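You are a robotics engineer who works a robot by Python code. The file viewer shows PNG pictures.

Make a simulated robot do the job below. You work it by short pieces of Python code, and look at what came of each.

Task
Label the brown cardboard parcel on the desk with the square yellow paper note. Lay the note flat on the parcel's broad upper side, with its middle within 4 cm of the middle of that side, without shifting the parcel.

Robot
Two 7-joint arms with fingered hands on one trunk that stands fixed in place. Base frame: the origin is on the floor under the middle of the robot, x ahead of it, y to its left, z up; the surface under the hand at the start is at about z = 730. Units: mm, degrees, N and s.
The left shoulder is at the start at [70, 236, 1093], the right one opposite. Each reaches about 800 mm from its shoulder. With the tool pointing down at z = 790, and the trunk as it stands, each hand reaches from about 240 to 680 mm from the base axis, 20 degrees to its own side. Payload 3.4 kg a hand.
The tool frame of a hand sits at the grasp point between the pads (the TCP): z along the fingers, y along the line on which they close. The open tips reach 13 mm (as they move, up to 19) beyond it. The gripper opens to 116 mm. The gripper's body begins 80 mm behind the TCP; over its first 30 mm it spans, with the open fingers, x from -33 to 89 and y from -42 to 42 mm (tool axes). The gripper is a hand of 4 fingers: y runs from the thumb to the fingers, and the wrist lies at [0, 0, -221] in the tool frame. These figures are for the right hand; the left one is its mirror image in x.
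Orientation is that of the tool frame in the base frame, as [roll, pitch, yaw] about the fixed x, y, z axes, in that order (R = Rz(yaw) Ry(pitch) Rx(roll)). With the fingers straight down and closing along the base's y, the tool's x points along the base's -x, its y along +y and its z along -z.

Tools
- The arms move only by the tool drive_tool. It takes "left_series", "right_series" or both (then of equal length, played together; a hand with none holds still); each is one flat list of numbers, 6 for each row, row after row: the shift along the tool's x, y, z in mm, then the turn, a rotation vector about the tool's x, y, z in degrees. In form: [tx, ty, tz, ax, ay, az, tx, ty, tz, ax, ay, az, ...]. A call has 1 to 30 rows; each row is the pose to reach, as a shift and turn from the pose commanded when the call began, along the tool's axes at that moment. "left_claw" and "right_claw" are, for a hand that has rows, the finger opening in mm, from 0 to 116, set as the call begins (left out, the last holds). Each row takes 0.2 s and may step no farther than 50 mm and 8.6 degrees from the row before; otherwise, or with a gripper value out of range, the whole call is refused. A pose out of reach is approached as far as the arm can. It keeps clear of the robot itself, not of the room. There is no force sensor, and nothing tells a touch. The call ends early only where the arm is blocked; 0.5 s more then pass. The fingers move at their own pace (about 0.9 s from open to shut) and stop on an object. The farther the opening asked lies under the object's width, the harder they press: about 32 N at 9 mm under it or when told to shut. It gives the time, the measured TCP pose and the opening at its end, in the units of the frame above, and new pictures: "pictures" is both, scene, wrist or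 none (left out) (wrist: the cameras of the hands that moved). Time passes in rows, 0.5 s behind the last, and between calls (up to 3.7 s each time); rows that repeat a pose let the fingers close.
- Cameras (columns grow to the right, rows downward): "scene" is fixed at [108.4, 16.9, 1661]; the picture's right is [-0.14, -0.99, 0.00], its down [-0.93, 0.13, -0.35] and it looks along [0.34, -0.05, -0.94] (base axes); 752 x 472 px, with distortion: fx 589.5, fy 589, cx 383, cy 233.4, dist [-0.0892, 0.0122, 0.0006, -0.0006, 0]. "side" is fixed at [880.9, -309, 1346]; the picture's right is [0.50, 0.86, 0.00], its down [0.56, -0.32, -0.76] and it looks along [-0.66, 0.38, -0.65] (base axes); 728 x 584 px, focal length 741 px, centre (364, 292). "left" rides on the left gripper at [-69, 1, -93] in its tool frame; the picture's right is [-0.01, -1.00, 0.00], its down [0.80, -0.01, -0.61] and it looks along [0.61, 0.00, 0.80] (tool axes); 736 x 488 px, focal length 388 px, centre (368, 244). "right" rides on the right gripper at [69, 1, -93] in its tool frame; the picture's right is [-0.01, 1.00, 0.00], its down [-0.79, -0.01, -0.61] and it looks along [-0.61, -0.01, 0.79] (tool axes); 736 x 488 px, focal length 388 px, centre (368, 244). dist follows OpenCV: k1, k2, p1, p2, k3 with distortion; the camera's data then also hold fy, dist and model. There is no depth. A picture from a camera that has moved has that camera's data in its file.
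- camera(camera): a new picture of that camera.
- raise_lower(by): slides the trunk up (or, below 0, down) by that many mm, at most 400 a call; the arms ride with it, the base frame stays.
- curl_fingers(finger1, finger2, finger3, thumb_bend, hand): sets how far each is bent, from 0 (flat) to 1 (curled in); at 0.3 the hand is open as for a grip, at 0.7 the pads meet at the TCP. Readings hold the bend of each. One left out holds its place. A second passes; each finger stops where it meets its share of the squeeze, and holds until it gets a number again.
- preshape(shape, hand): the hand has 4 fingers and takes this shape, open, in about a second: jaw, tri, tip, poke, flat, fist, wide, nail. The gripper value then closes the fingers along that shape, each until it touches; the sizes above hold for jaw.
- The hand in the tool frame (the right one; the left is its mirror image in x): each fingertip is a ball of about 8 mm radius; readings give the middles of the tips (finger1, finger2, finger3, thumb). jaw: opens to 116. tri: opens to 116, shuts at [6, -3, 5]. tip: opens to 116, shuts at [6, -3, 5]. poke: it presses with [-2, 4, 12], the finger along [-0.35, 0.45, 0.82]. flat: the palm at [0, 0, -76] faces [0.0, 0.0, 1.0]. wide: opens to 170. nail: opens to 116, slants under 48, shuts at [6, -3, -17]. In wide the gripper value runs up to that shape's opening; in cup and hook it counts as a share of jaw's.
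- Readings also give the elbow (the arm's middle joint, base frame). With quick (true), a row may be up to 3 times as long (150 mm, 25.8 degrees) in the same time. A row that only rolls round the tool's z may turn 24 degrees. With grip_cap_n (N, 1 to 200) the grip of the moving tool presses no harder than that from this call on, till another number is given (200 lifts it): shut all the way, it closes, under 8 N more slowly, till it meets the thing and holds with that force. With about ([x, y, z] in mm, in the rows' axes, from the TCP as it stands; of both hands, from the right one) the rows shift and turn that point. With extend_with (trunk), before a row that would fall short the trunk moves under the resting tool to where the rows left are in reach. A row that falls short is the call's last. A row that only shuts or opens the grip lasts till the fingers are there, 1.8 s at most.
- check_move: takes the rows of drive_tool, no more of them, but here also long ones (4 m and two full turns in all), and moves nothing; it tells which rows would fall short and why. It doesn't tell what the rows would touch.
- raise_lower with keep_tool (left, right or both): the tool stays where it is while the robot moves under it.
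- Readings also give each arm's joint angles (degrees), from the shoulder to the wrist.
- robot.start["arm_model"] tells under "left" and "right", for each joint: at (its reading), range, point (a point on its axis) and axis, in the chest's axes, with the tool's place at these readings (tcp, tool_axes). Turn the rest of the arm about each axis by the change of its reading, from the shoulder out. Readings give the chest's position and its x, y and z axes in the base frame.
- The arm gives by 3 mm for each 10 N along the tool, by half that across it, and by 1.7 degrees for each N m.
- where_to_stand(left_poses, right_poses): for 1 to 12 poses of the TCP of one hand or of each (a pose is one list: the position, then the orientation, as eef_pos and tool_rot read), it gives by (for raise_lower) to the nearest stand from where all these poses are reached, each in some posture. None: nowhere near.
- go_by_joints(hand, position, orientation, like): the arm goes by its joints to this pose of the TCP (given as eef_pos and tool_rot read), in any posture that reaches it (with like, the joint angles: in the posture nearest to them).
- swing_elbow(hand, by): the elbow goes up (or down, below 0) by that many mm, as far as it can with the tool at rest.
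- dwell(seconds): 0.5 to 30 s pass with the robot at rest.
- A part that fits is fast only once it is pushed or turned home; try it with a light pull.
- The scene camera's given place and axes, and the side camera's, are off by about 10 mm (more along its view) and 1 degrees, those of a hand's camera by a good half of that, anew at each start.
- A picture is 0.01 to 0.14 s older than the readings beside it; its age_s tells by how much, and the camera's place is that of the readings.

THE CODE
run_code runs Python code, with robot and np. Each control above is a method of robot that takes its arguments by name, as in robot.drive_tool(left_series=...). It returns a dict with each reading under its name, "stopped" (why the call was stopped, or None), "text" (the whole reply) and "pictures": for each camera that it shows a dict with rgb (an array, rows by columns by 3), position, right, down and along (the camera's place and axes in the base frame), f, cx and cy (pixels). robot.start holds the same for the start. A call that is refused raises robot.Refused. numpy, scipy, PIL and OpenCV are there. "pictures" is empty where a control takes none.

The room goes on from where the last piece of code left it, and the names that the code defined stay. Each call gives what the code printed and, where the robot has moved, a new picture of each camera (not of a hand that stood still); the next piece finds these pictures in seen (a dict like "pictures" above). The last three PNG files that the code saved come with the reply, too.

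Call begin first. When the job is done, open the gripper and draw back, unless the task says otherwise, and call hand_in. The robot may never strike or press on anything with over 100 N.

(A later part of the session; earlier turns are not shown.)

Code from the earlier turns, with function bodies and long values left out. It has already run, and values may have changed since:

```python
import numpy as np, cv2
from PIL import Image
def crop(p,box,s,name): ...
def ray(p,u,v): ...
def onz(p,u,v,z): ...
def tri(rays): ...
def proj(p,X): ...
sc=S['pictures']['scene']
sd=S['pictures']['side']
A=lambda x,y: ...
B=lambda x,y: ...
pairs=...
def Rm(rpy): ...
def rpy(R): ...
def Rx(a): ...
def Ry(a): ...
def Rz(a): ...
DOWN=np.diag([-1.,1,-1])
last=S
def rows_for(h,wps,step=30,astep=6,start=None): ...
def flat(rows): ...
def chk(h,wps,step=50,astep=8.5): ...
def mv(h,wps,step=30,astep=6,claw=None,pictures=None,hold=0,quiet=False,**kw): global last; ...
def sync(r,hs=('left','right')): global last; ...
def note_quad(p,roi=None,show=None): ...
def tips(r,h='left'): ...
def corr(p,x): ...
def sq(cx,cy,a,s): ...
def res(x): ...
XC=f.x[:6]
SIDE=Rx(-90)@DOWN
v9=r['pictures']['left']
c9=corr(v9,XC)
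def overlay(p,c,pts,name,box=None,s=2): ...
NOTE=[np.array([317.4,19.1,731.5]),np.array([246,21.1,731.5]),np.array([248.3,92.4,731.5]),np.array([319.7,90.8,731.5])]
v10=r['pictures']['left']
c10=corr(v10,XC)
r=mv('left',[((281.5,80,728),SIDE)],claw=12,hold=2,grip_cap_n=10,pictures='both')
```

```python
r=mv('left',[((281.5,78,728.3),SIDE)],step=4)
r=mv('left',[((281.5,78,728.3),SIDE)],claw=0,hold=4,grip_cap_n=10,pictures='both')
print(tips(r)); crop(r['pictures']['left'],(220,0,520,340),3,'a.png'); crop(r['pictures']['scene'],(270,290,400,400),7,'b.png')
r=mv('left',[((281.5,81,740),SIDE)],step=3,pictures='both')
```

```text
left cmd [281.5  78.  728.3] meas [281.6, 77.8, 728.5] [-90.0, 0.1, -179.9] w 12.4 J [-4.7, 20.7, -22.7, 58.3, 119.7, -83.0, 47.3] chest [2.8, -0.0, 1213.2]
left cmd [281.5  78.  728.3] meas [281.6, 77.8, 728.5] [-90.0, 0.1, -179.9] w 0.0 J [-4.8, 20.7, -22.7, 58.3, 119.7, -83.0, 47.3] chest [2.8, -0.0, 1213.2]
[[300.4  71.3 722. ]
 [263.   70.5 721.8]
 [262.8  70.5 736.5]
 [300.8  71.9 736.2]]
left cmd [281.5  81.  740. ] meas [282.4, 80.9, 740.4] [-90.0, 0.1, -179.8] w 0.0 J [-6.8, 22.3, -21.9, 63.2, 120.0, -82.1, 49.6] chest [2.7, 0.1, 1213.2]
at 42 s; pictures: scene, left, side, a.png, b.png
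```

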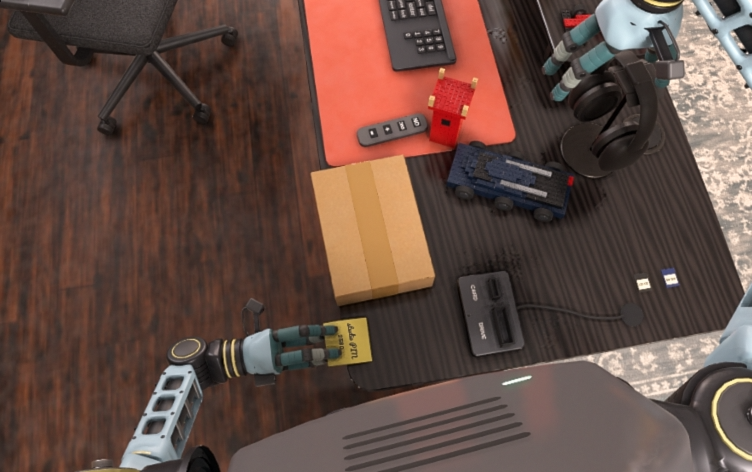

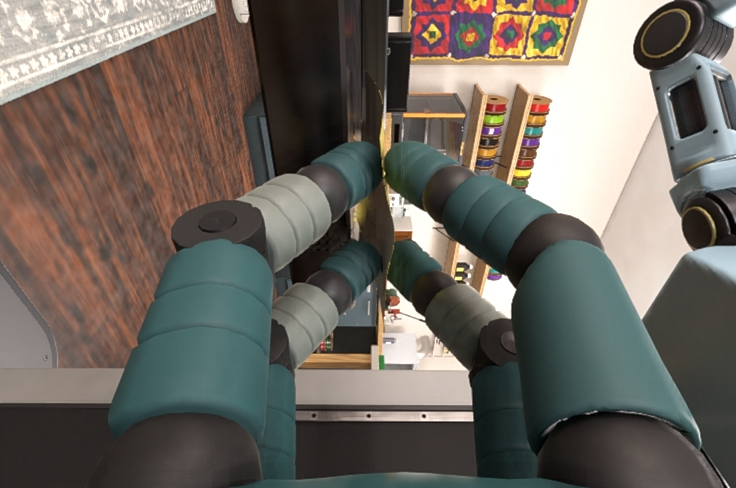

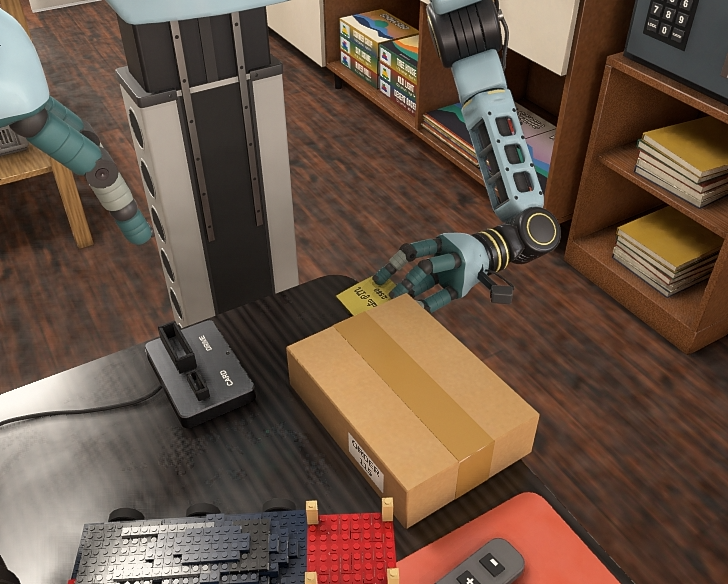

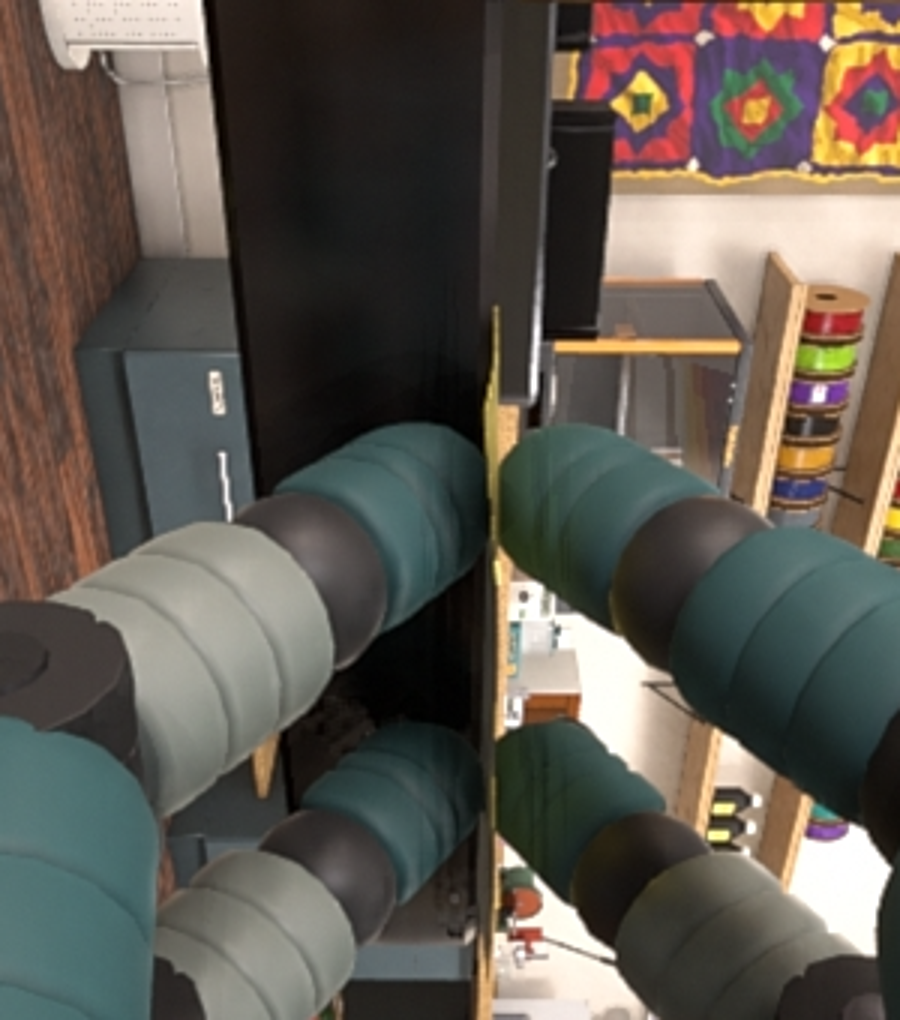

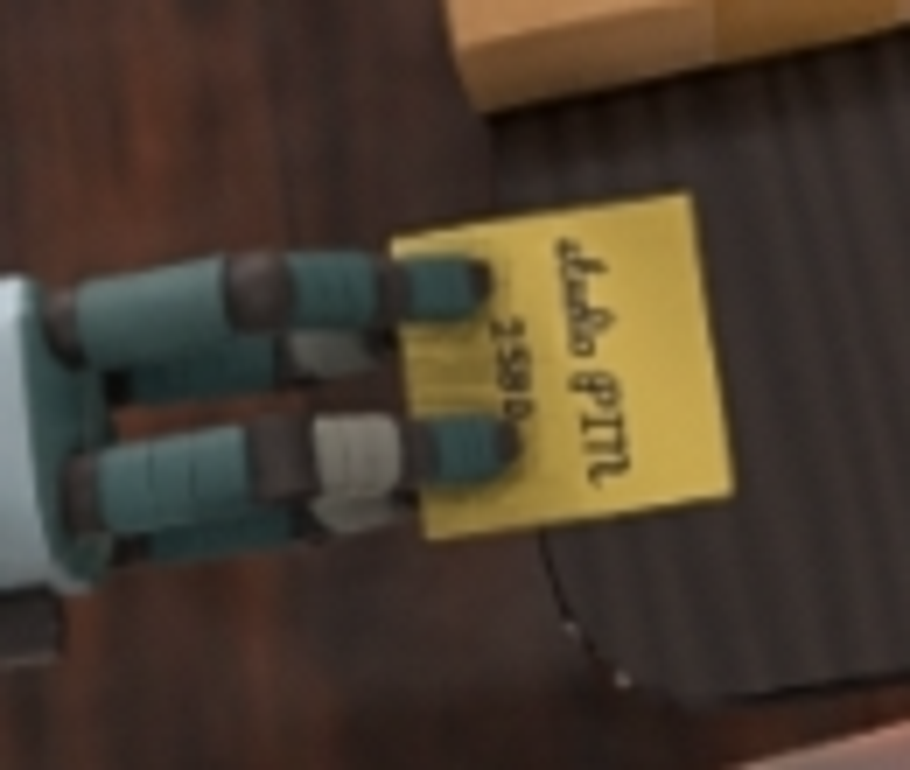

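```python
r=mv('left',[((281.5,84,780),SIDE),((285,84,860),SIDE)],step=10,pictures='both')
crop(r['pictures']['left'],(220,0,520,340),3,'a.png'); crop(r['pictures']['side'],(300,130,520,330),4,'b.png')
PL=Rz(3.8)@Rx(-50)@DOWN
chk('left',[((400,70,870),Rx(-70)@DOWN),((451,20,860),PL),((451,20,815),PL)])
```

```text
left cmd [285.  84. 860.] meas [286.3, 83.7, 861.3] [-90.0, 0.1, -179.8] w 0.0 J [-19.6, 35.2, -16.2, 99.5, 124.1, -71.3, 68.7] chest [2.6, -1.0, 1214.4]
Traceback (most recent call last):
  File "code20", line 3, in <module>
    crop(r['pictures']['left'],(220,0,520,340),3,'a.png'); crop(r['pictures']['side'],(300,130,520,330),4,'b.png')
                                                                ~~~~~~~~~~~~~^^^^^^^^
KeyError: 'side'
at 49 s; pictures: scene, left, side, a.png
```

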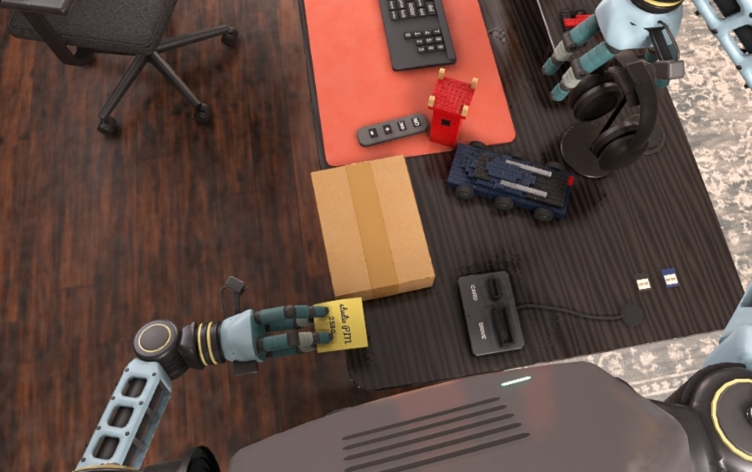

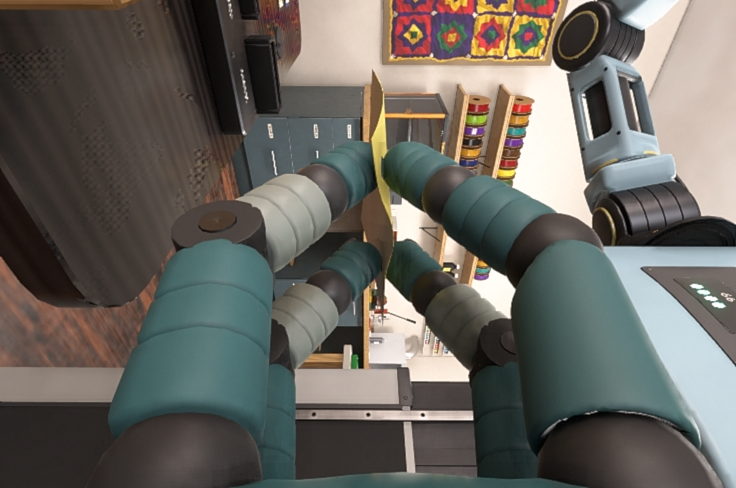

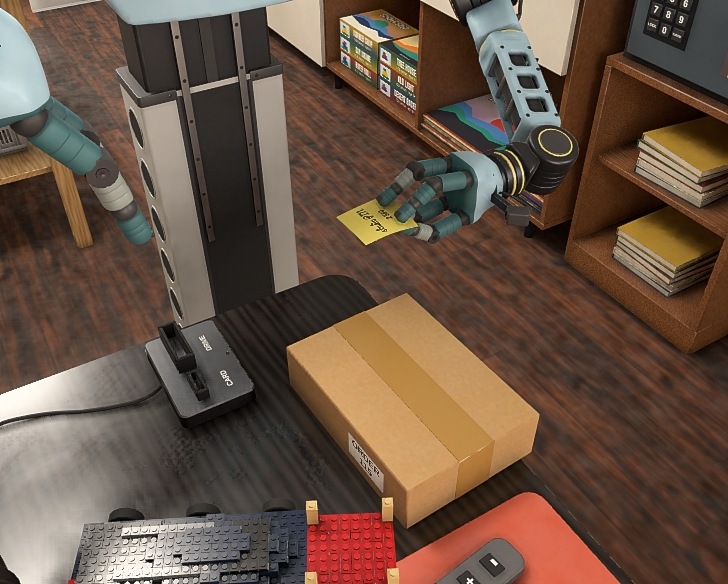

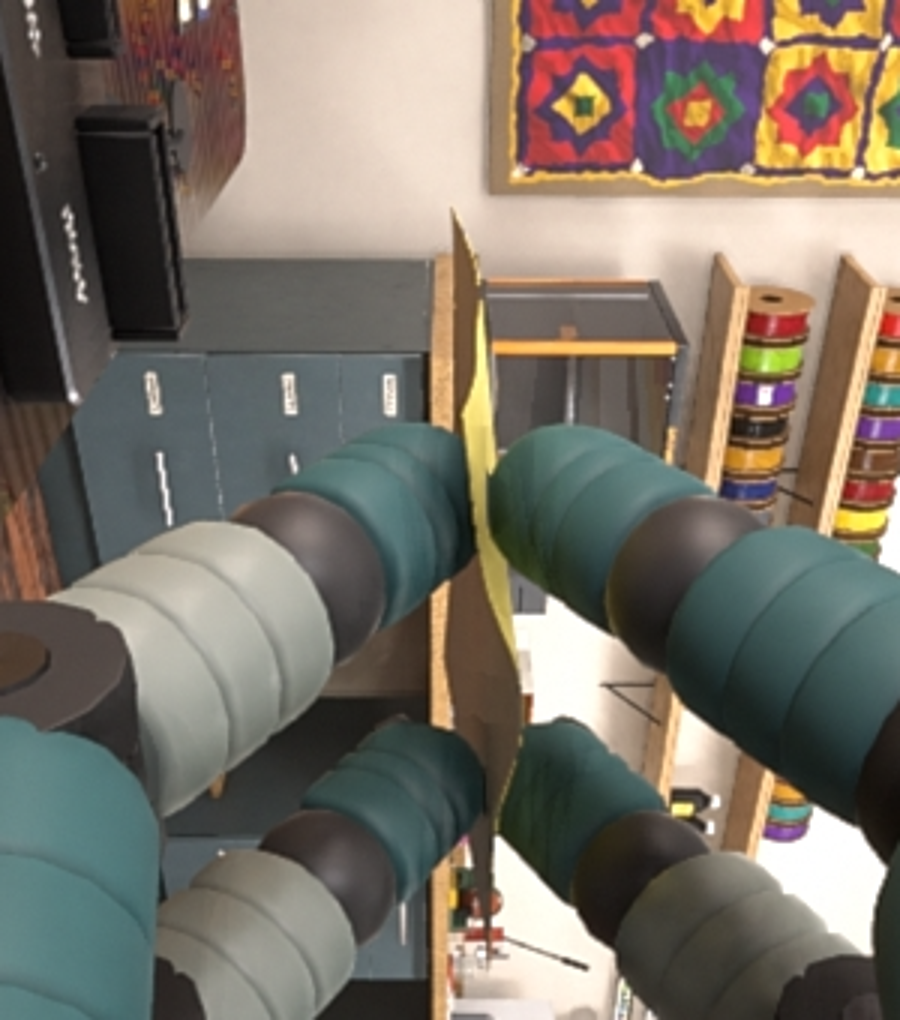

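```python
TH=56
PL=Rz(5)@Rx(-(90-TH))@DOWN
print(PL[:,2])
chk('left',[((370,50,880),Rx(-65)@DOWN),((453,-8,875),PL),((453,-8,835),PL),((450,50,850),PL)])
r=mv('left',[((370,50,880),Rx(-65)@DOWN),((453,-8,875),PL)],step=12,astep=3)
```

```text
[ 0.  -0.6 -0.8]
every row is in reach
left fingertips at the last pose, as now bent (base frame): [[469.0, 53.0, 842.0], [432.0, 50.0, 842.0], [433.0, 37.0, 850.0], [470.0, 42.0, 851.0]]
left cmd [453.  -8. 875.] meas [454.8, -7.7, 876.5] [-145.7, 0.0, -175.1] w 0.0 J [34.7, 25.4, -49.1, 99.3, 62.3, -74.7, 144.2] chest [3.6, -1.7, 1213.5]
at 58 s; pictures: scene, left, side
```

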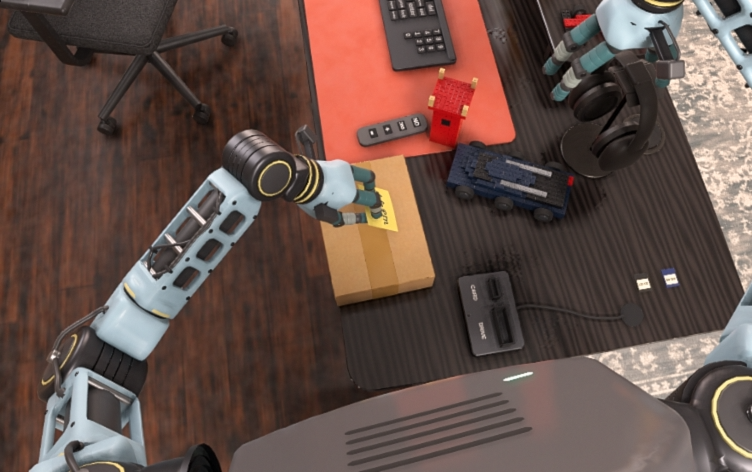

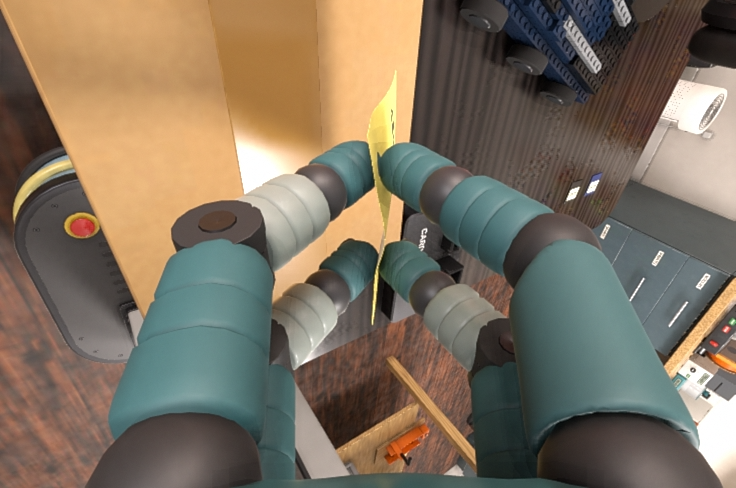

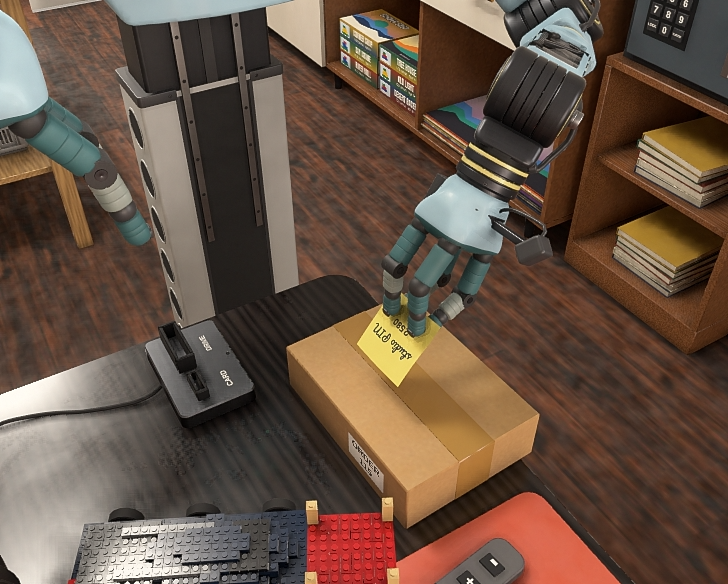

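```python
crop(seen['scene'],(330,160,430,260),8,'a.png'); crop(seen['side'],(330,270,480,410),6,'b.png')
qs=note_quad(seen['scene'],(355,180,410,240)); qd=note_quad(seen['side'],(345,285,450,395)); print(qs,qd)
```

```text
[[374.6 188. ]
 [388.  191.2]
 [397.  230.5]
 [364.4 222.7]] [[440.7 325.6]
 [396.7 386.9]
 [355.8 344. ]
 [379.5 308.3]]
at 58 s; pictures: a.png, b.png
```

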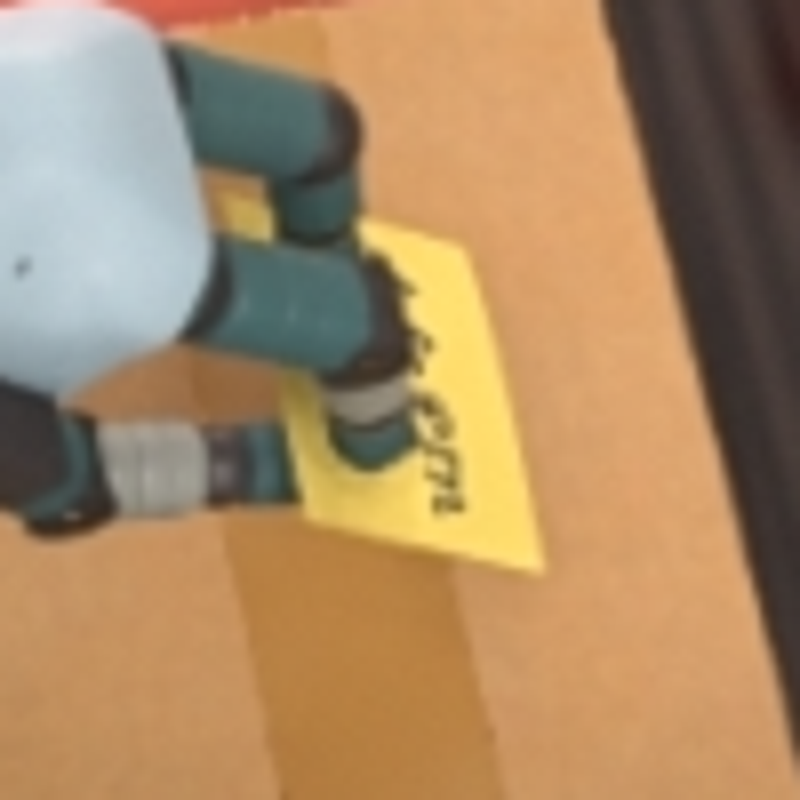

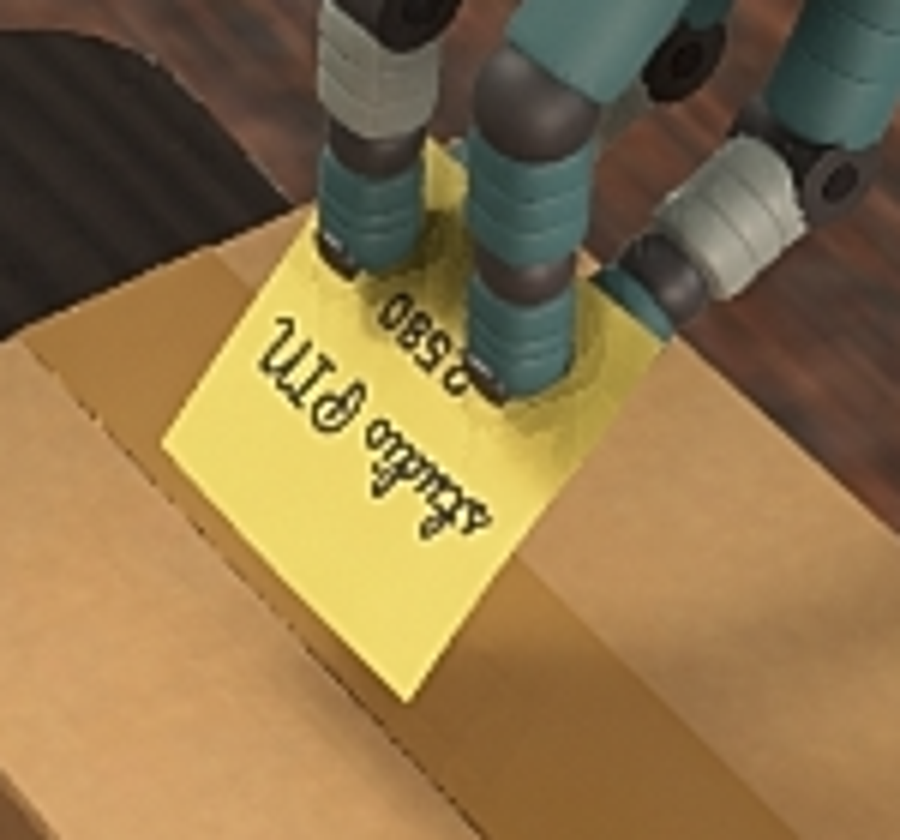

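```python
A2=lambda x,y:(330+x/8-.5,160+y/8-.5);B2=lambda x,y:(330+x/6-.5,270+y/6-.5)
for a,b in [((466,248),(408,703)),((546,576),(161,443)),((308,520),(430,135)),((218,197),(668,343))]:
    print(*tri([ray(sc,*A2(*a)),ray(sd,*B2(*b))]))
PC=np.array([tri([ray(sc,*A(*pairs[k][0])),ray(sd,*B(*pairs[k][1]))])[0] for k in('p_nl','p_nr','p_fr','p_fl')]);print(PC.mean(0))
print(tips(last))
```

```text
[484.5 -43.2 825.5] [1.0, 1.0]
[414.7 -48.2 826.2] [1.1, 1.1]
[415.6  -1.1 873.6] [4.2, 4.2]
[479.1   4.9 875.7] [2.0, 2.0]
[451.1 -10.3 788.2]
[[473.1  -4.3 866.3]
 [434.9  -7.4 866.2]
 [437.1 -19.4 875.3]
 [474.3 -14.2 874.8]]
at 58 s; pictures: none, as the robot has not moved
```

```python
r=mv('left',[((457,-8,845),PL),((457,-8,835),PL)],step=4)
```

```text
left cmd [457.  -8. 835.] meas [458.1, -10.0, 835.6] [-145.6, 0.1, -175.1] w 0.0 J [32.3, 23.9, -50.3, 93.5, 60.9, -70.1, 139.6] chest [3.3, -1.4, 1213.5]
at 60 s; pictures: scene, left, side
```

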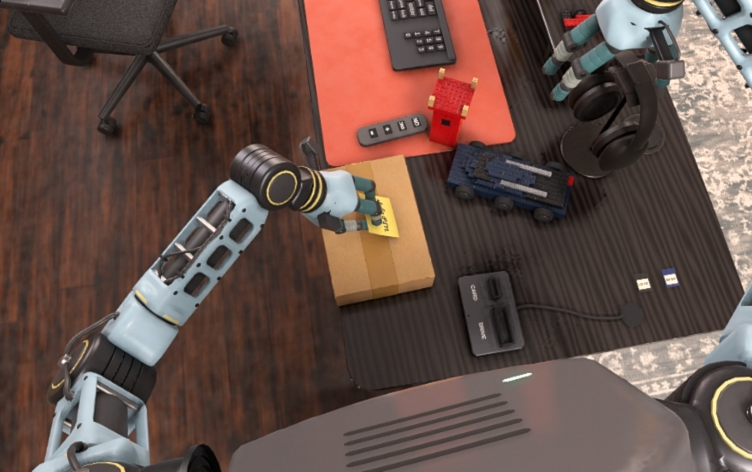

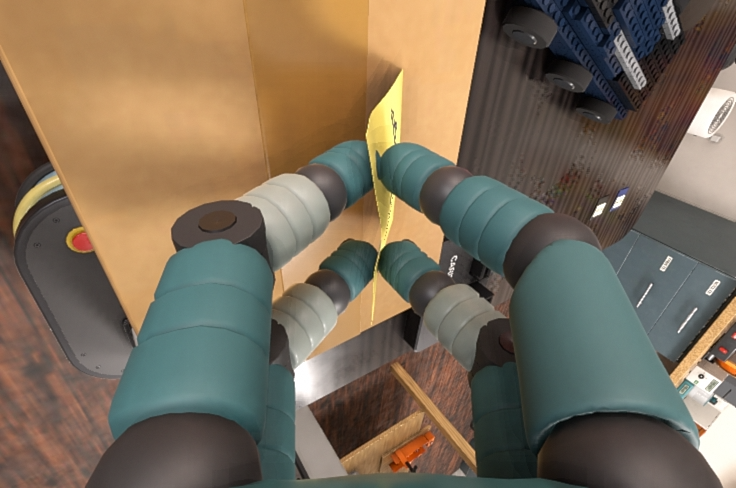

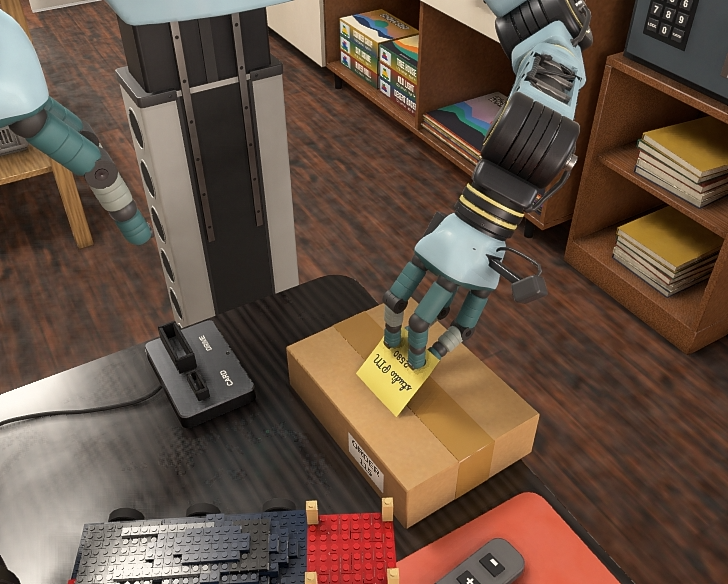

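```python
r=mv('left',[((457,-4,835),PL)],step=2)
for w in (6,14,24,36):
    r=mv('left',[((457,-4,835),PL)],claw=w,hold=1)
print(tips(r))
```

```text
left cmd [457.  -4. 835.] meas [457.3, -4.5, 837.4] [-145.6, 0.1, -175.1] w 0.0 J [32.0, 24.6, -50.0, 94.0, 61.3, -70.1, 139.2] chest [3.3, -1.4, 1213.5]
left cmd [457.  -4. 835.] meas [457.3, -4.4, 837.4] [-145.6, 0.1, -175.1] w 6.7 J [32.0, 24.6, -50.0, 94.0, 61.3, -70.2, 139.2] chest [3.3, -1.3, 1213.5]
left cmd [457.  -4. 835.] meas [457.3, -4.4, 837.4] [-145.6, 0.1, -175.1] w 14.0 J [32.0, 24.6, -50.0, 94.0, 61.3, -70.2, 139.2] chest [3.3, -1.3, 1213.5]
left cmd [457.  -4. 835.] meas [457.3, -4.4, 837.4] [-145.6, 0.1, -175.0] w 23.5 J [32.0, 24.6, -50.0, 94.0, 61.3, -70.2, 139.2] chest [3.3, -1.3, 1213.5]
left cmd [457.  -4. 835.] meas [457.3, -4.5, 837.5] [-145.6, 0.1, -175.1] w 35.3 J [32.0, 24.6, -50.0, 94.0, 61.3, -70.2, 139.2] chest [3.3, -1.3, 1213.5]
[[474.9  15.8 818. ]
 [437.1  13.  818.6]
 [440.9 -30.4 848. ]
 [478.4 -27.3 847.8]]
at 65 s; pictures: scene, left, side
```

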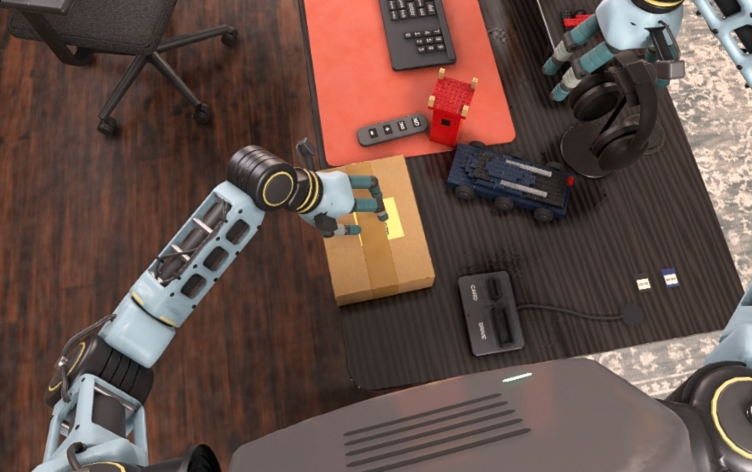

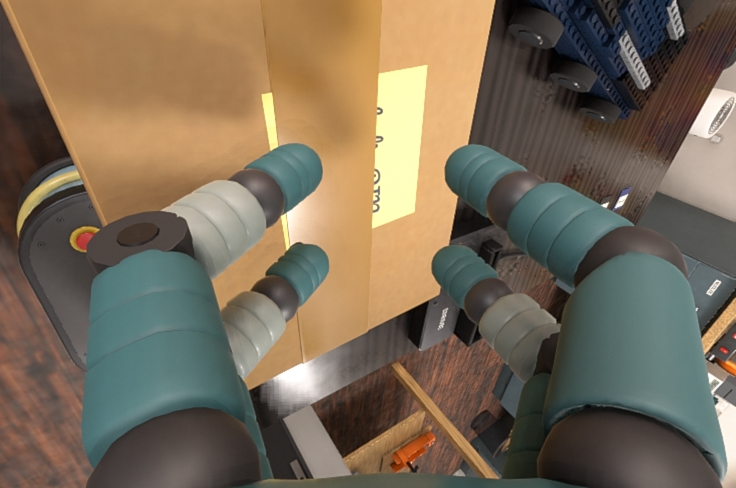

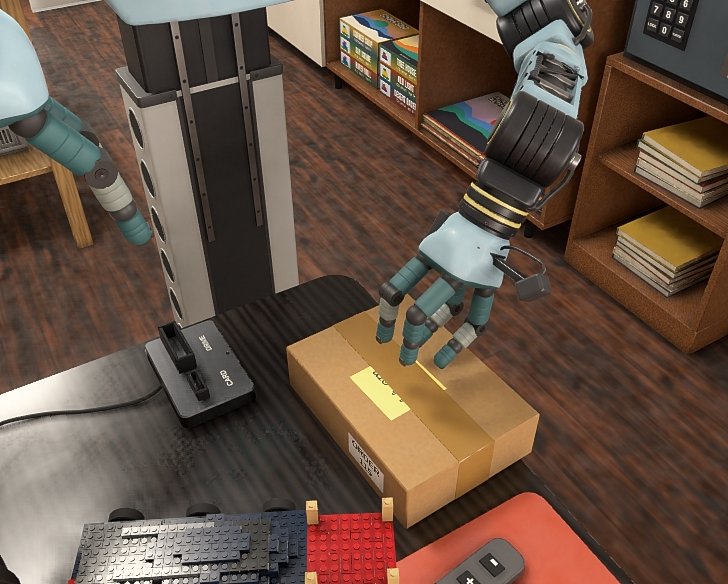

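```python
r=mv('left',[((457,10,880),PL),((470,0,900),DOWN)],step=12,astep=4,claw=None)
r=mv('left',[((470,0,900),DOWN)],claw=116,hold=4,pictures='wrist')
va=r['pictures']['left']; crop(va,(200,0,560,260),3,'a.png')
r=mv('left',[((480,220,930),DOWN)],step=25)
```

```text
left cmd [470.   0. 900.] meas [471.0, -0.3, 902.2] [-179.8, 0.0, 179.9] w 35.5 J [56.2, 9.1, -63.1, 83.3, 53.4, -103.0, 151.6] chest [3.7, -1.8, 1213.0]
left cmd [470.   0. 900.] meas [470.9, -0.6, 902.1] [-179.7, 0.1, 179.9] w 116.0 J [56.2, 9.1, -63.1, 83.4, 53.3, -102.9, 151.6] chest [3.6, -1.8, 1213.0]
left cmd [480. 220. 930.] meas [481.7, 220.5, 932.9] [-180.0, 0.3, 179.8] w 116.0 J [51.0, 44.3, -50.7, 101.3, 64.7, -103.4, 134.3] chest [3.5, 0.0, 1213.1]
at 72 s; pictures: scene, left, side, a.png
```

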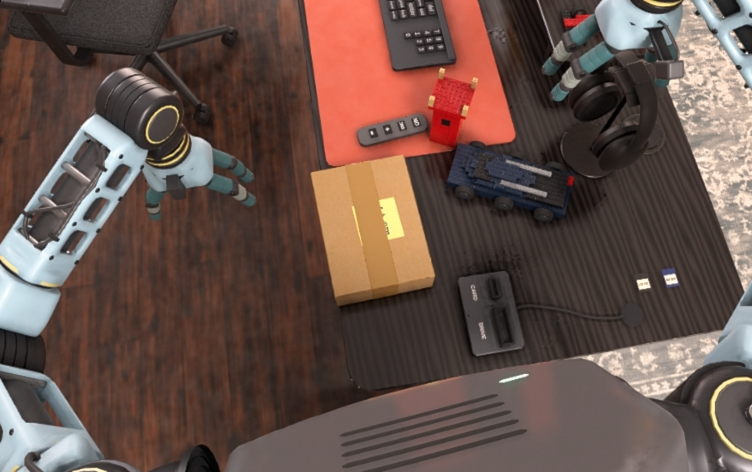

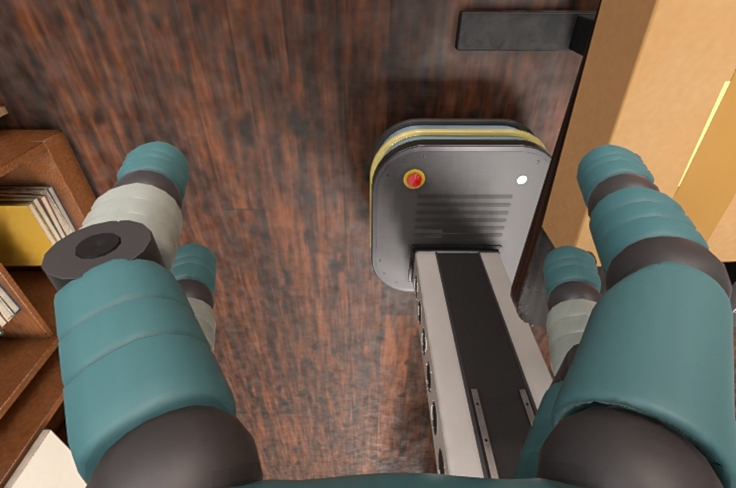

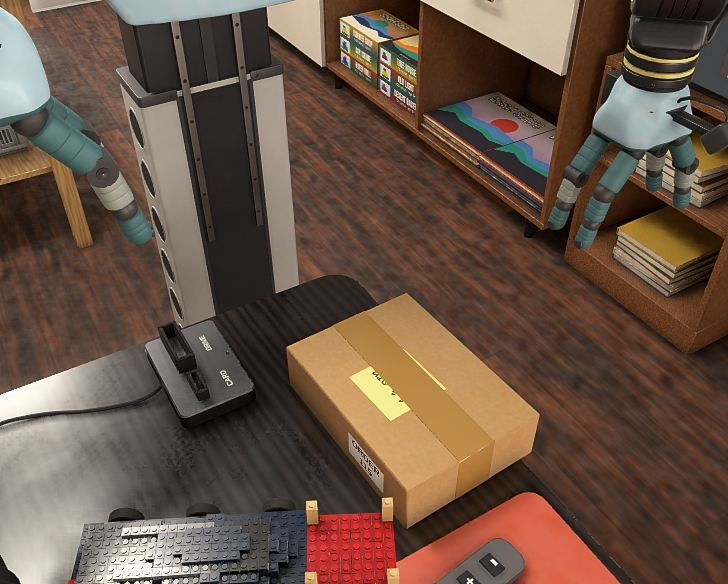

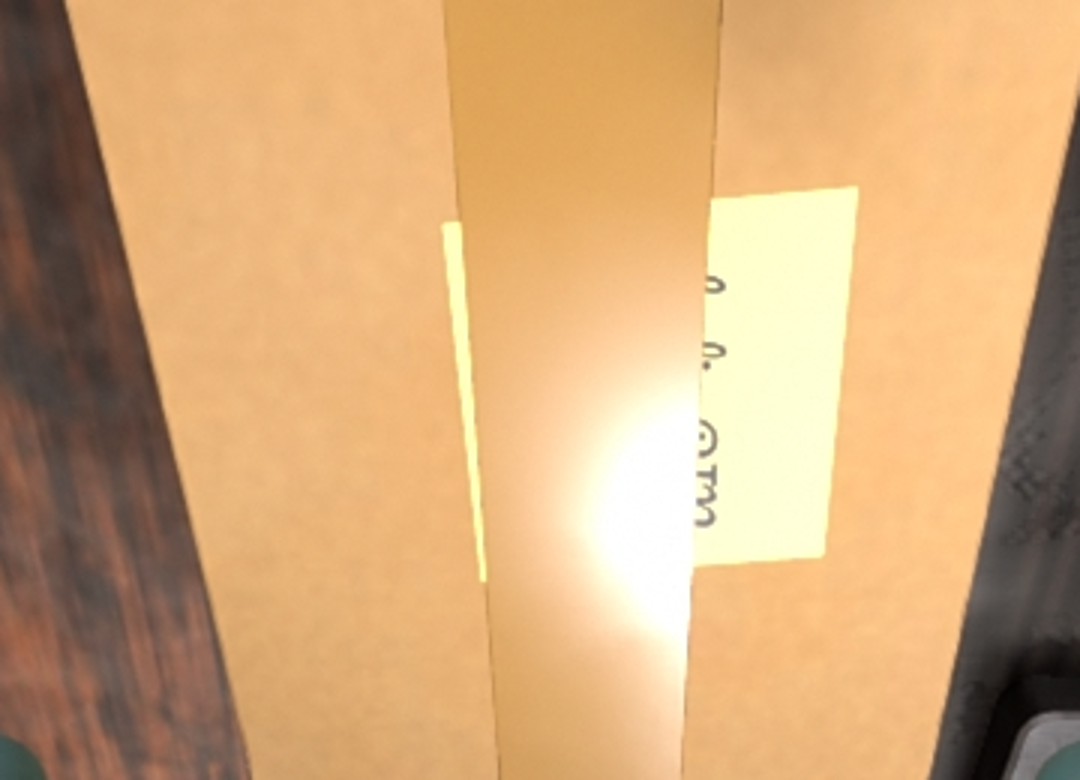

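```python
r=robot.dwell(seconds=3)
s2=robot.camera(camera='scene')['pictures']['scene']; d2=robot.camera(camera='side')['pictures']['side']
ca=corr(va,XC); W=lambda x,y:(200+x/3-.5,y/3-.5)
cw=[W(442,223),W(858,186),W(825,556),W(480,581)]
Q=np.array([onz(ca,*u,787) for u in cw]); print(Q,Q.mean(0),[round(float(np.linalg.norm(Q[i]-Q[i-1])),1) for i in range(4)])
print('parcel sides',onz(ca,*W(150,360),787),onz(ca,*W(1020,370),787))
crop(s2,(290,140,450,320),6,'a.png'); crop(d2,(270,280,560,540),4,'b.png')
for name,p0,p1,boxes in [('scene',sc,s2,[(300,160,330,185),(392,145,415,170),(325,285,350,312),(420,265,445,295)]),('side',sd,d2,[(275,335,300,360),(395,283,420,305),(525,400,550,425),(395,500,420,535)])]:
    for b in boxes:
        g0=cv2.cvtColor(p0['rgb'],cv2.COLOR_RGB2GRAY)[b[1]:b[3],b[0]:b[2]]; g1=cv2.cvtColor(p1['rgb'],cv2.COLOR_RGB2GRAY)[b[1]-5:b[3]+5,b[0]-5:b[2]+5]
        m=cv2.matchTemplate(g1,g0,cv2.TM_CCOEFF_NORMED); _,v,_,l=cv2.minMaxLoc(m); print(name,'corner shift px',l[0]-5,l[1]-5,round(v,3))
hs=cv2.cvtColor(d2['rgb'],cv2.COLOR_RGB2HSV)
for X in Q: print(proj(sc,X),proj(sd,X))
```

```text
[[489.8  18.2 787. ]
 [495.7 -53.9 787. ]
 [423.6 -60.  787. ]
 [417.7  12.6 787. ]] [456.7 -20.8 787. ] [72.3, 72.3, 72.4, 72.9]
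parcel sides [465.6  74.1 787. ] [463.3 -90.5 787. ]
scene corner shift px 0 0 1.0
scene corner shift px 0 0 0.999
scene corner shift px 0 0 0.992
scene corner shift px 0 0 0.998
side corner shift px 0 0 0.997
side corner shift px 0 0 0.998
side corner shift px 0 0 1.0
side corner shift px 0 0 0.998
[348.9 202.1] [449.9 393.4]
[392.5 193.1] [392.  425.6]
[403.1 233.8] [349.8 380.2]
[357.9 243.4] [406.5 351.5]
at 75 s; pictures: scene, side, a.png, b.png
```

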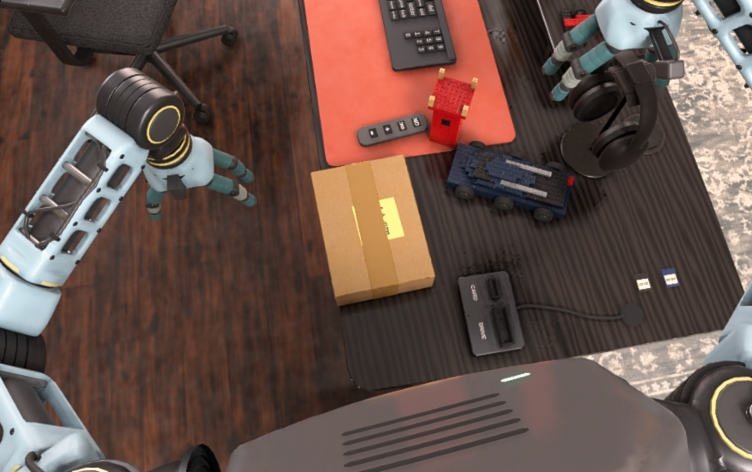

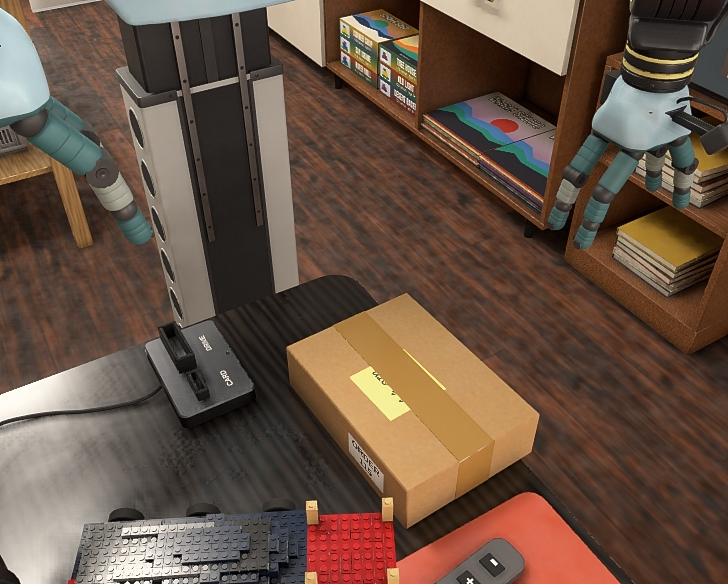

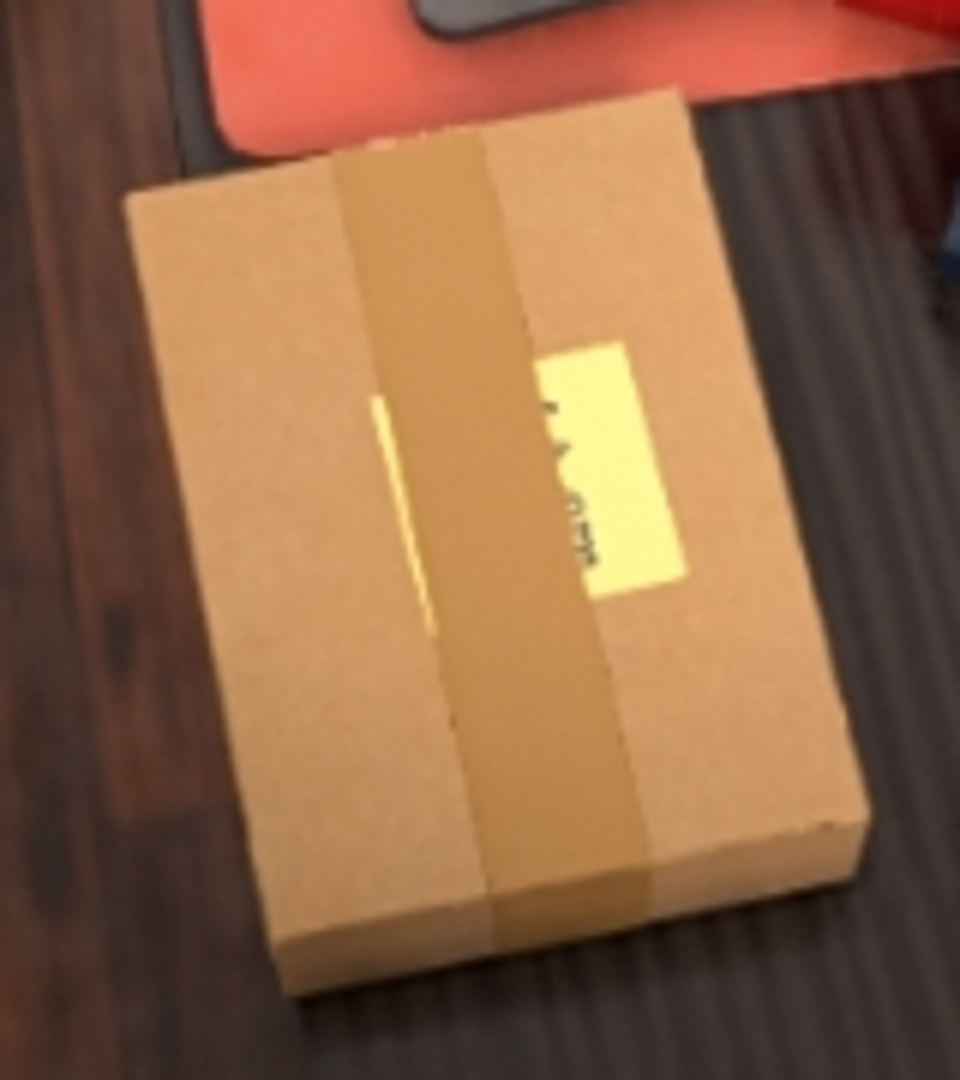

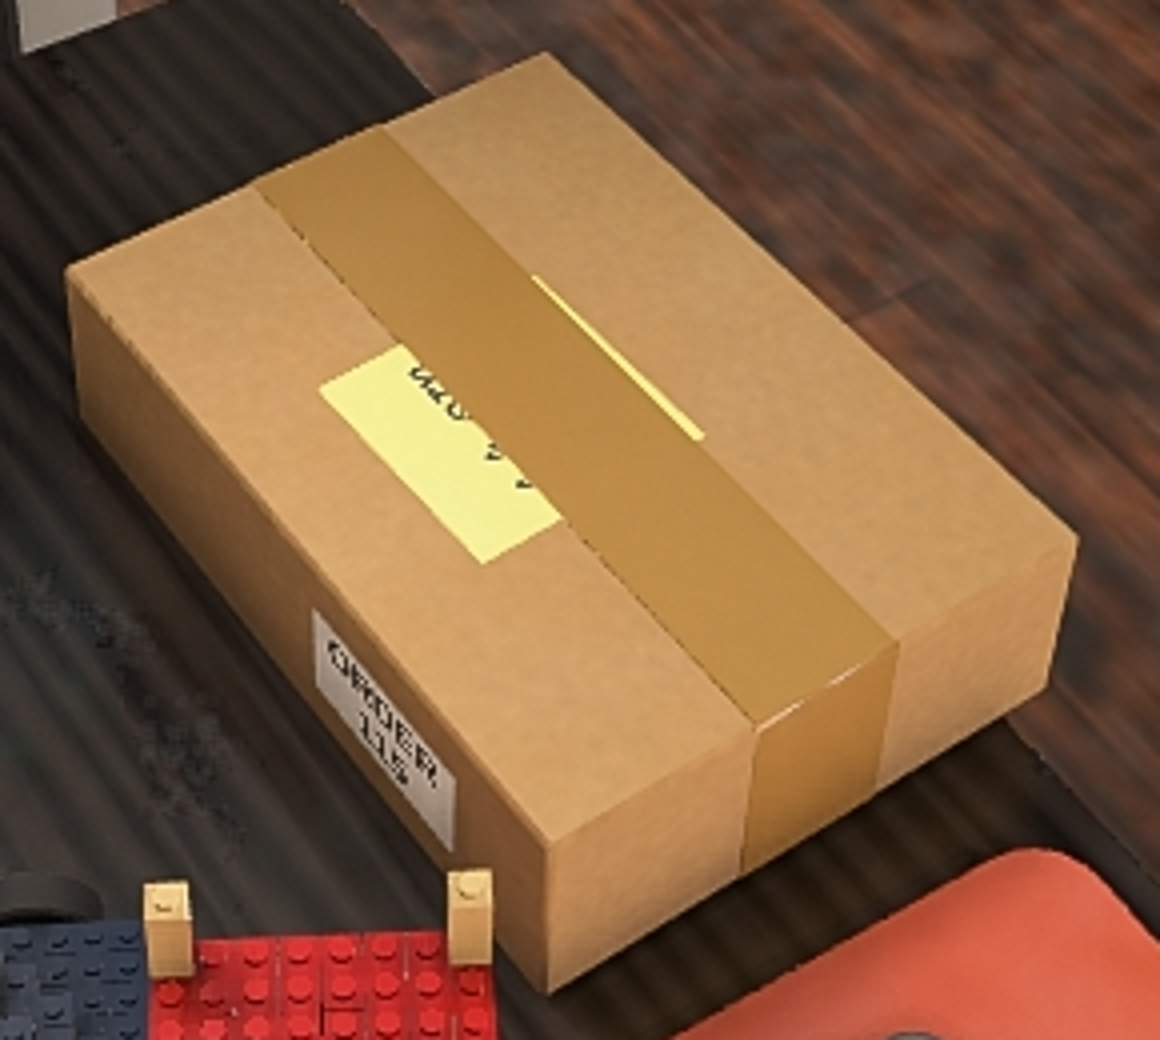

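Request:
hand_in()

```text
Handed in.
```

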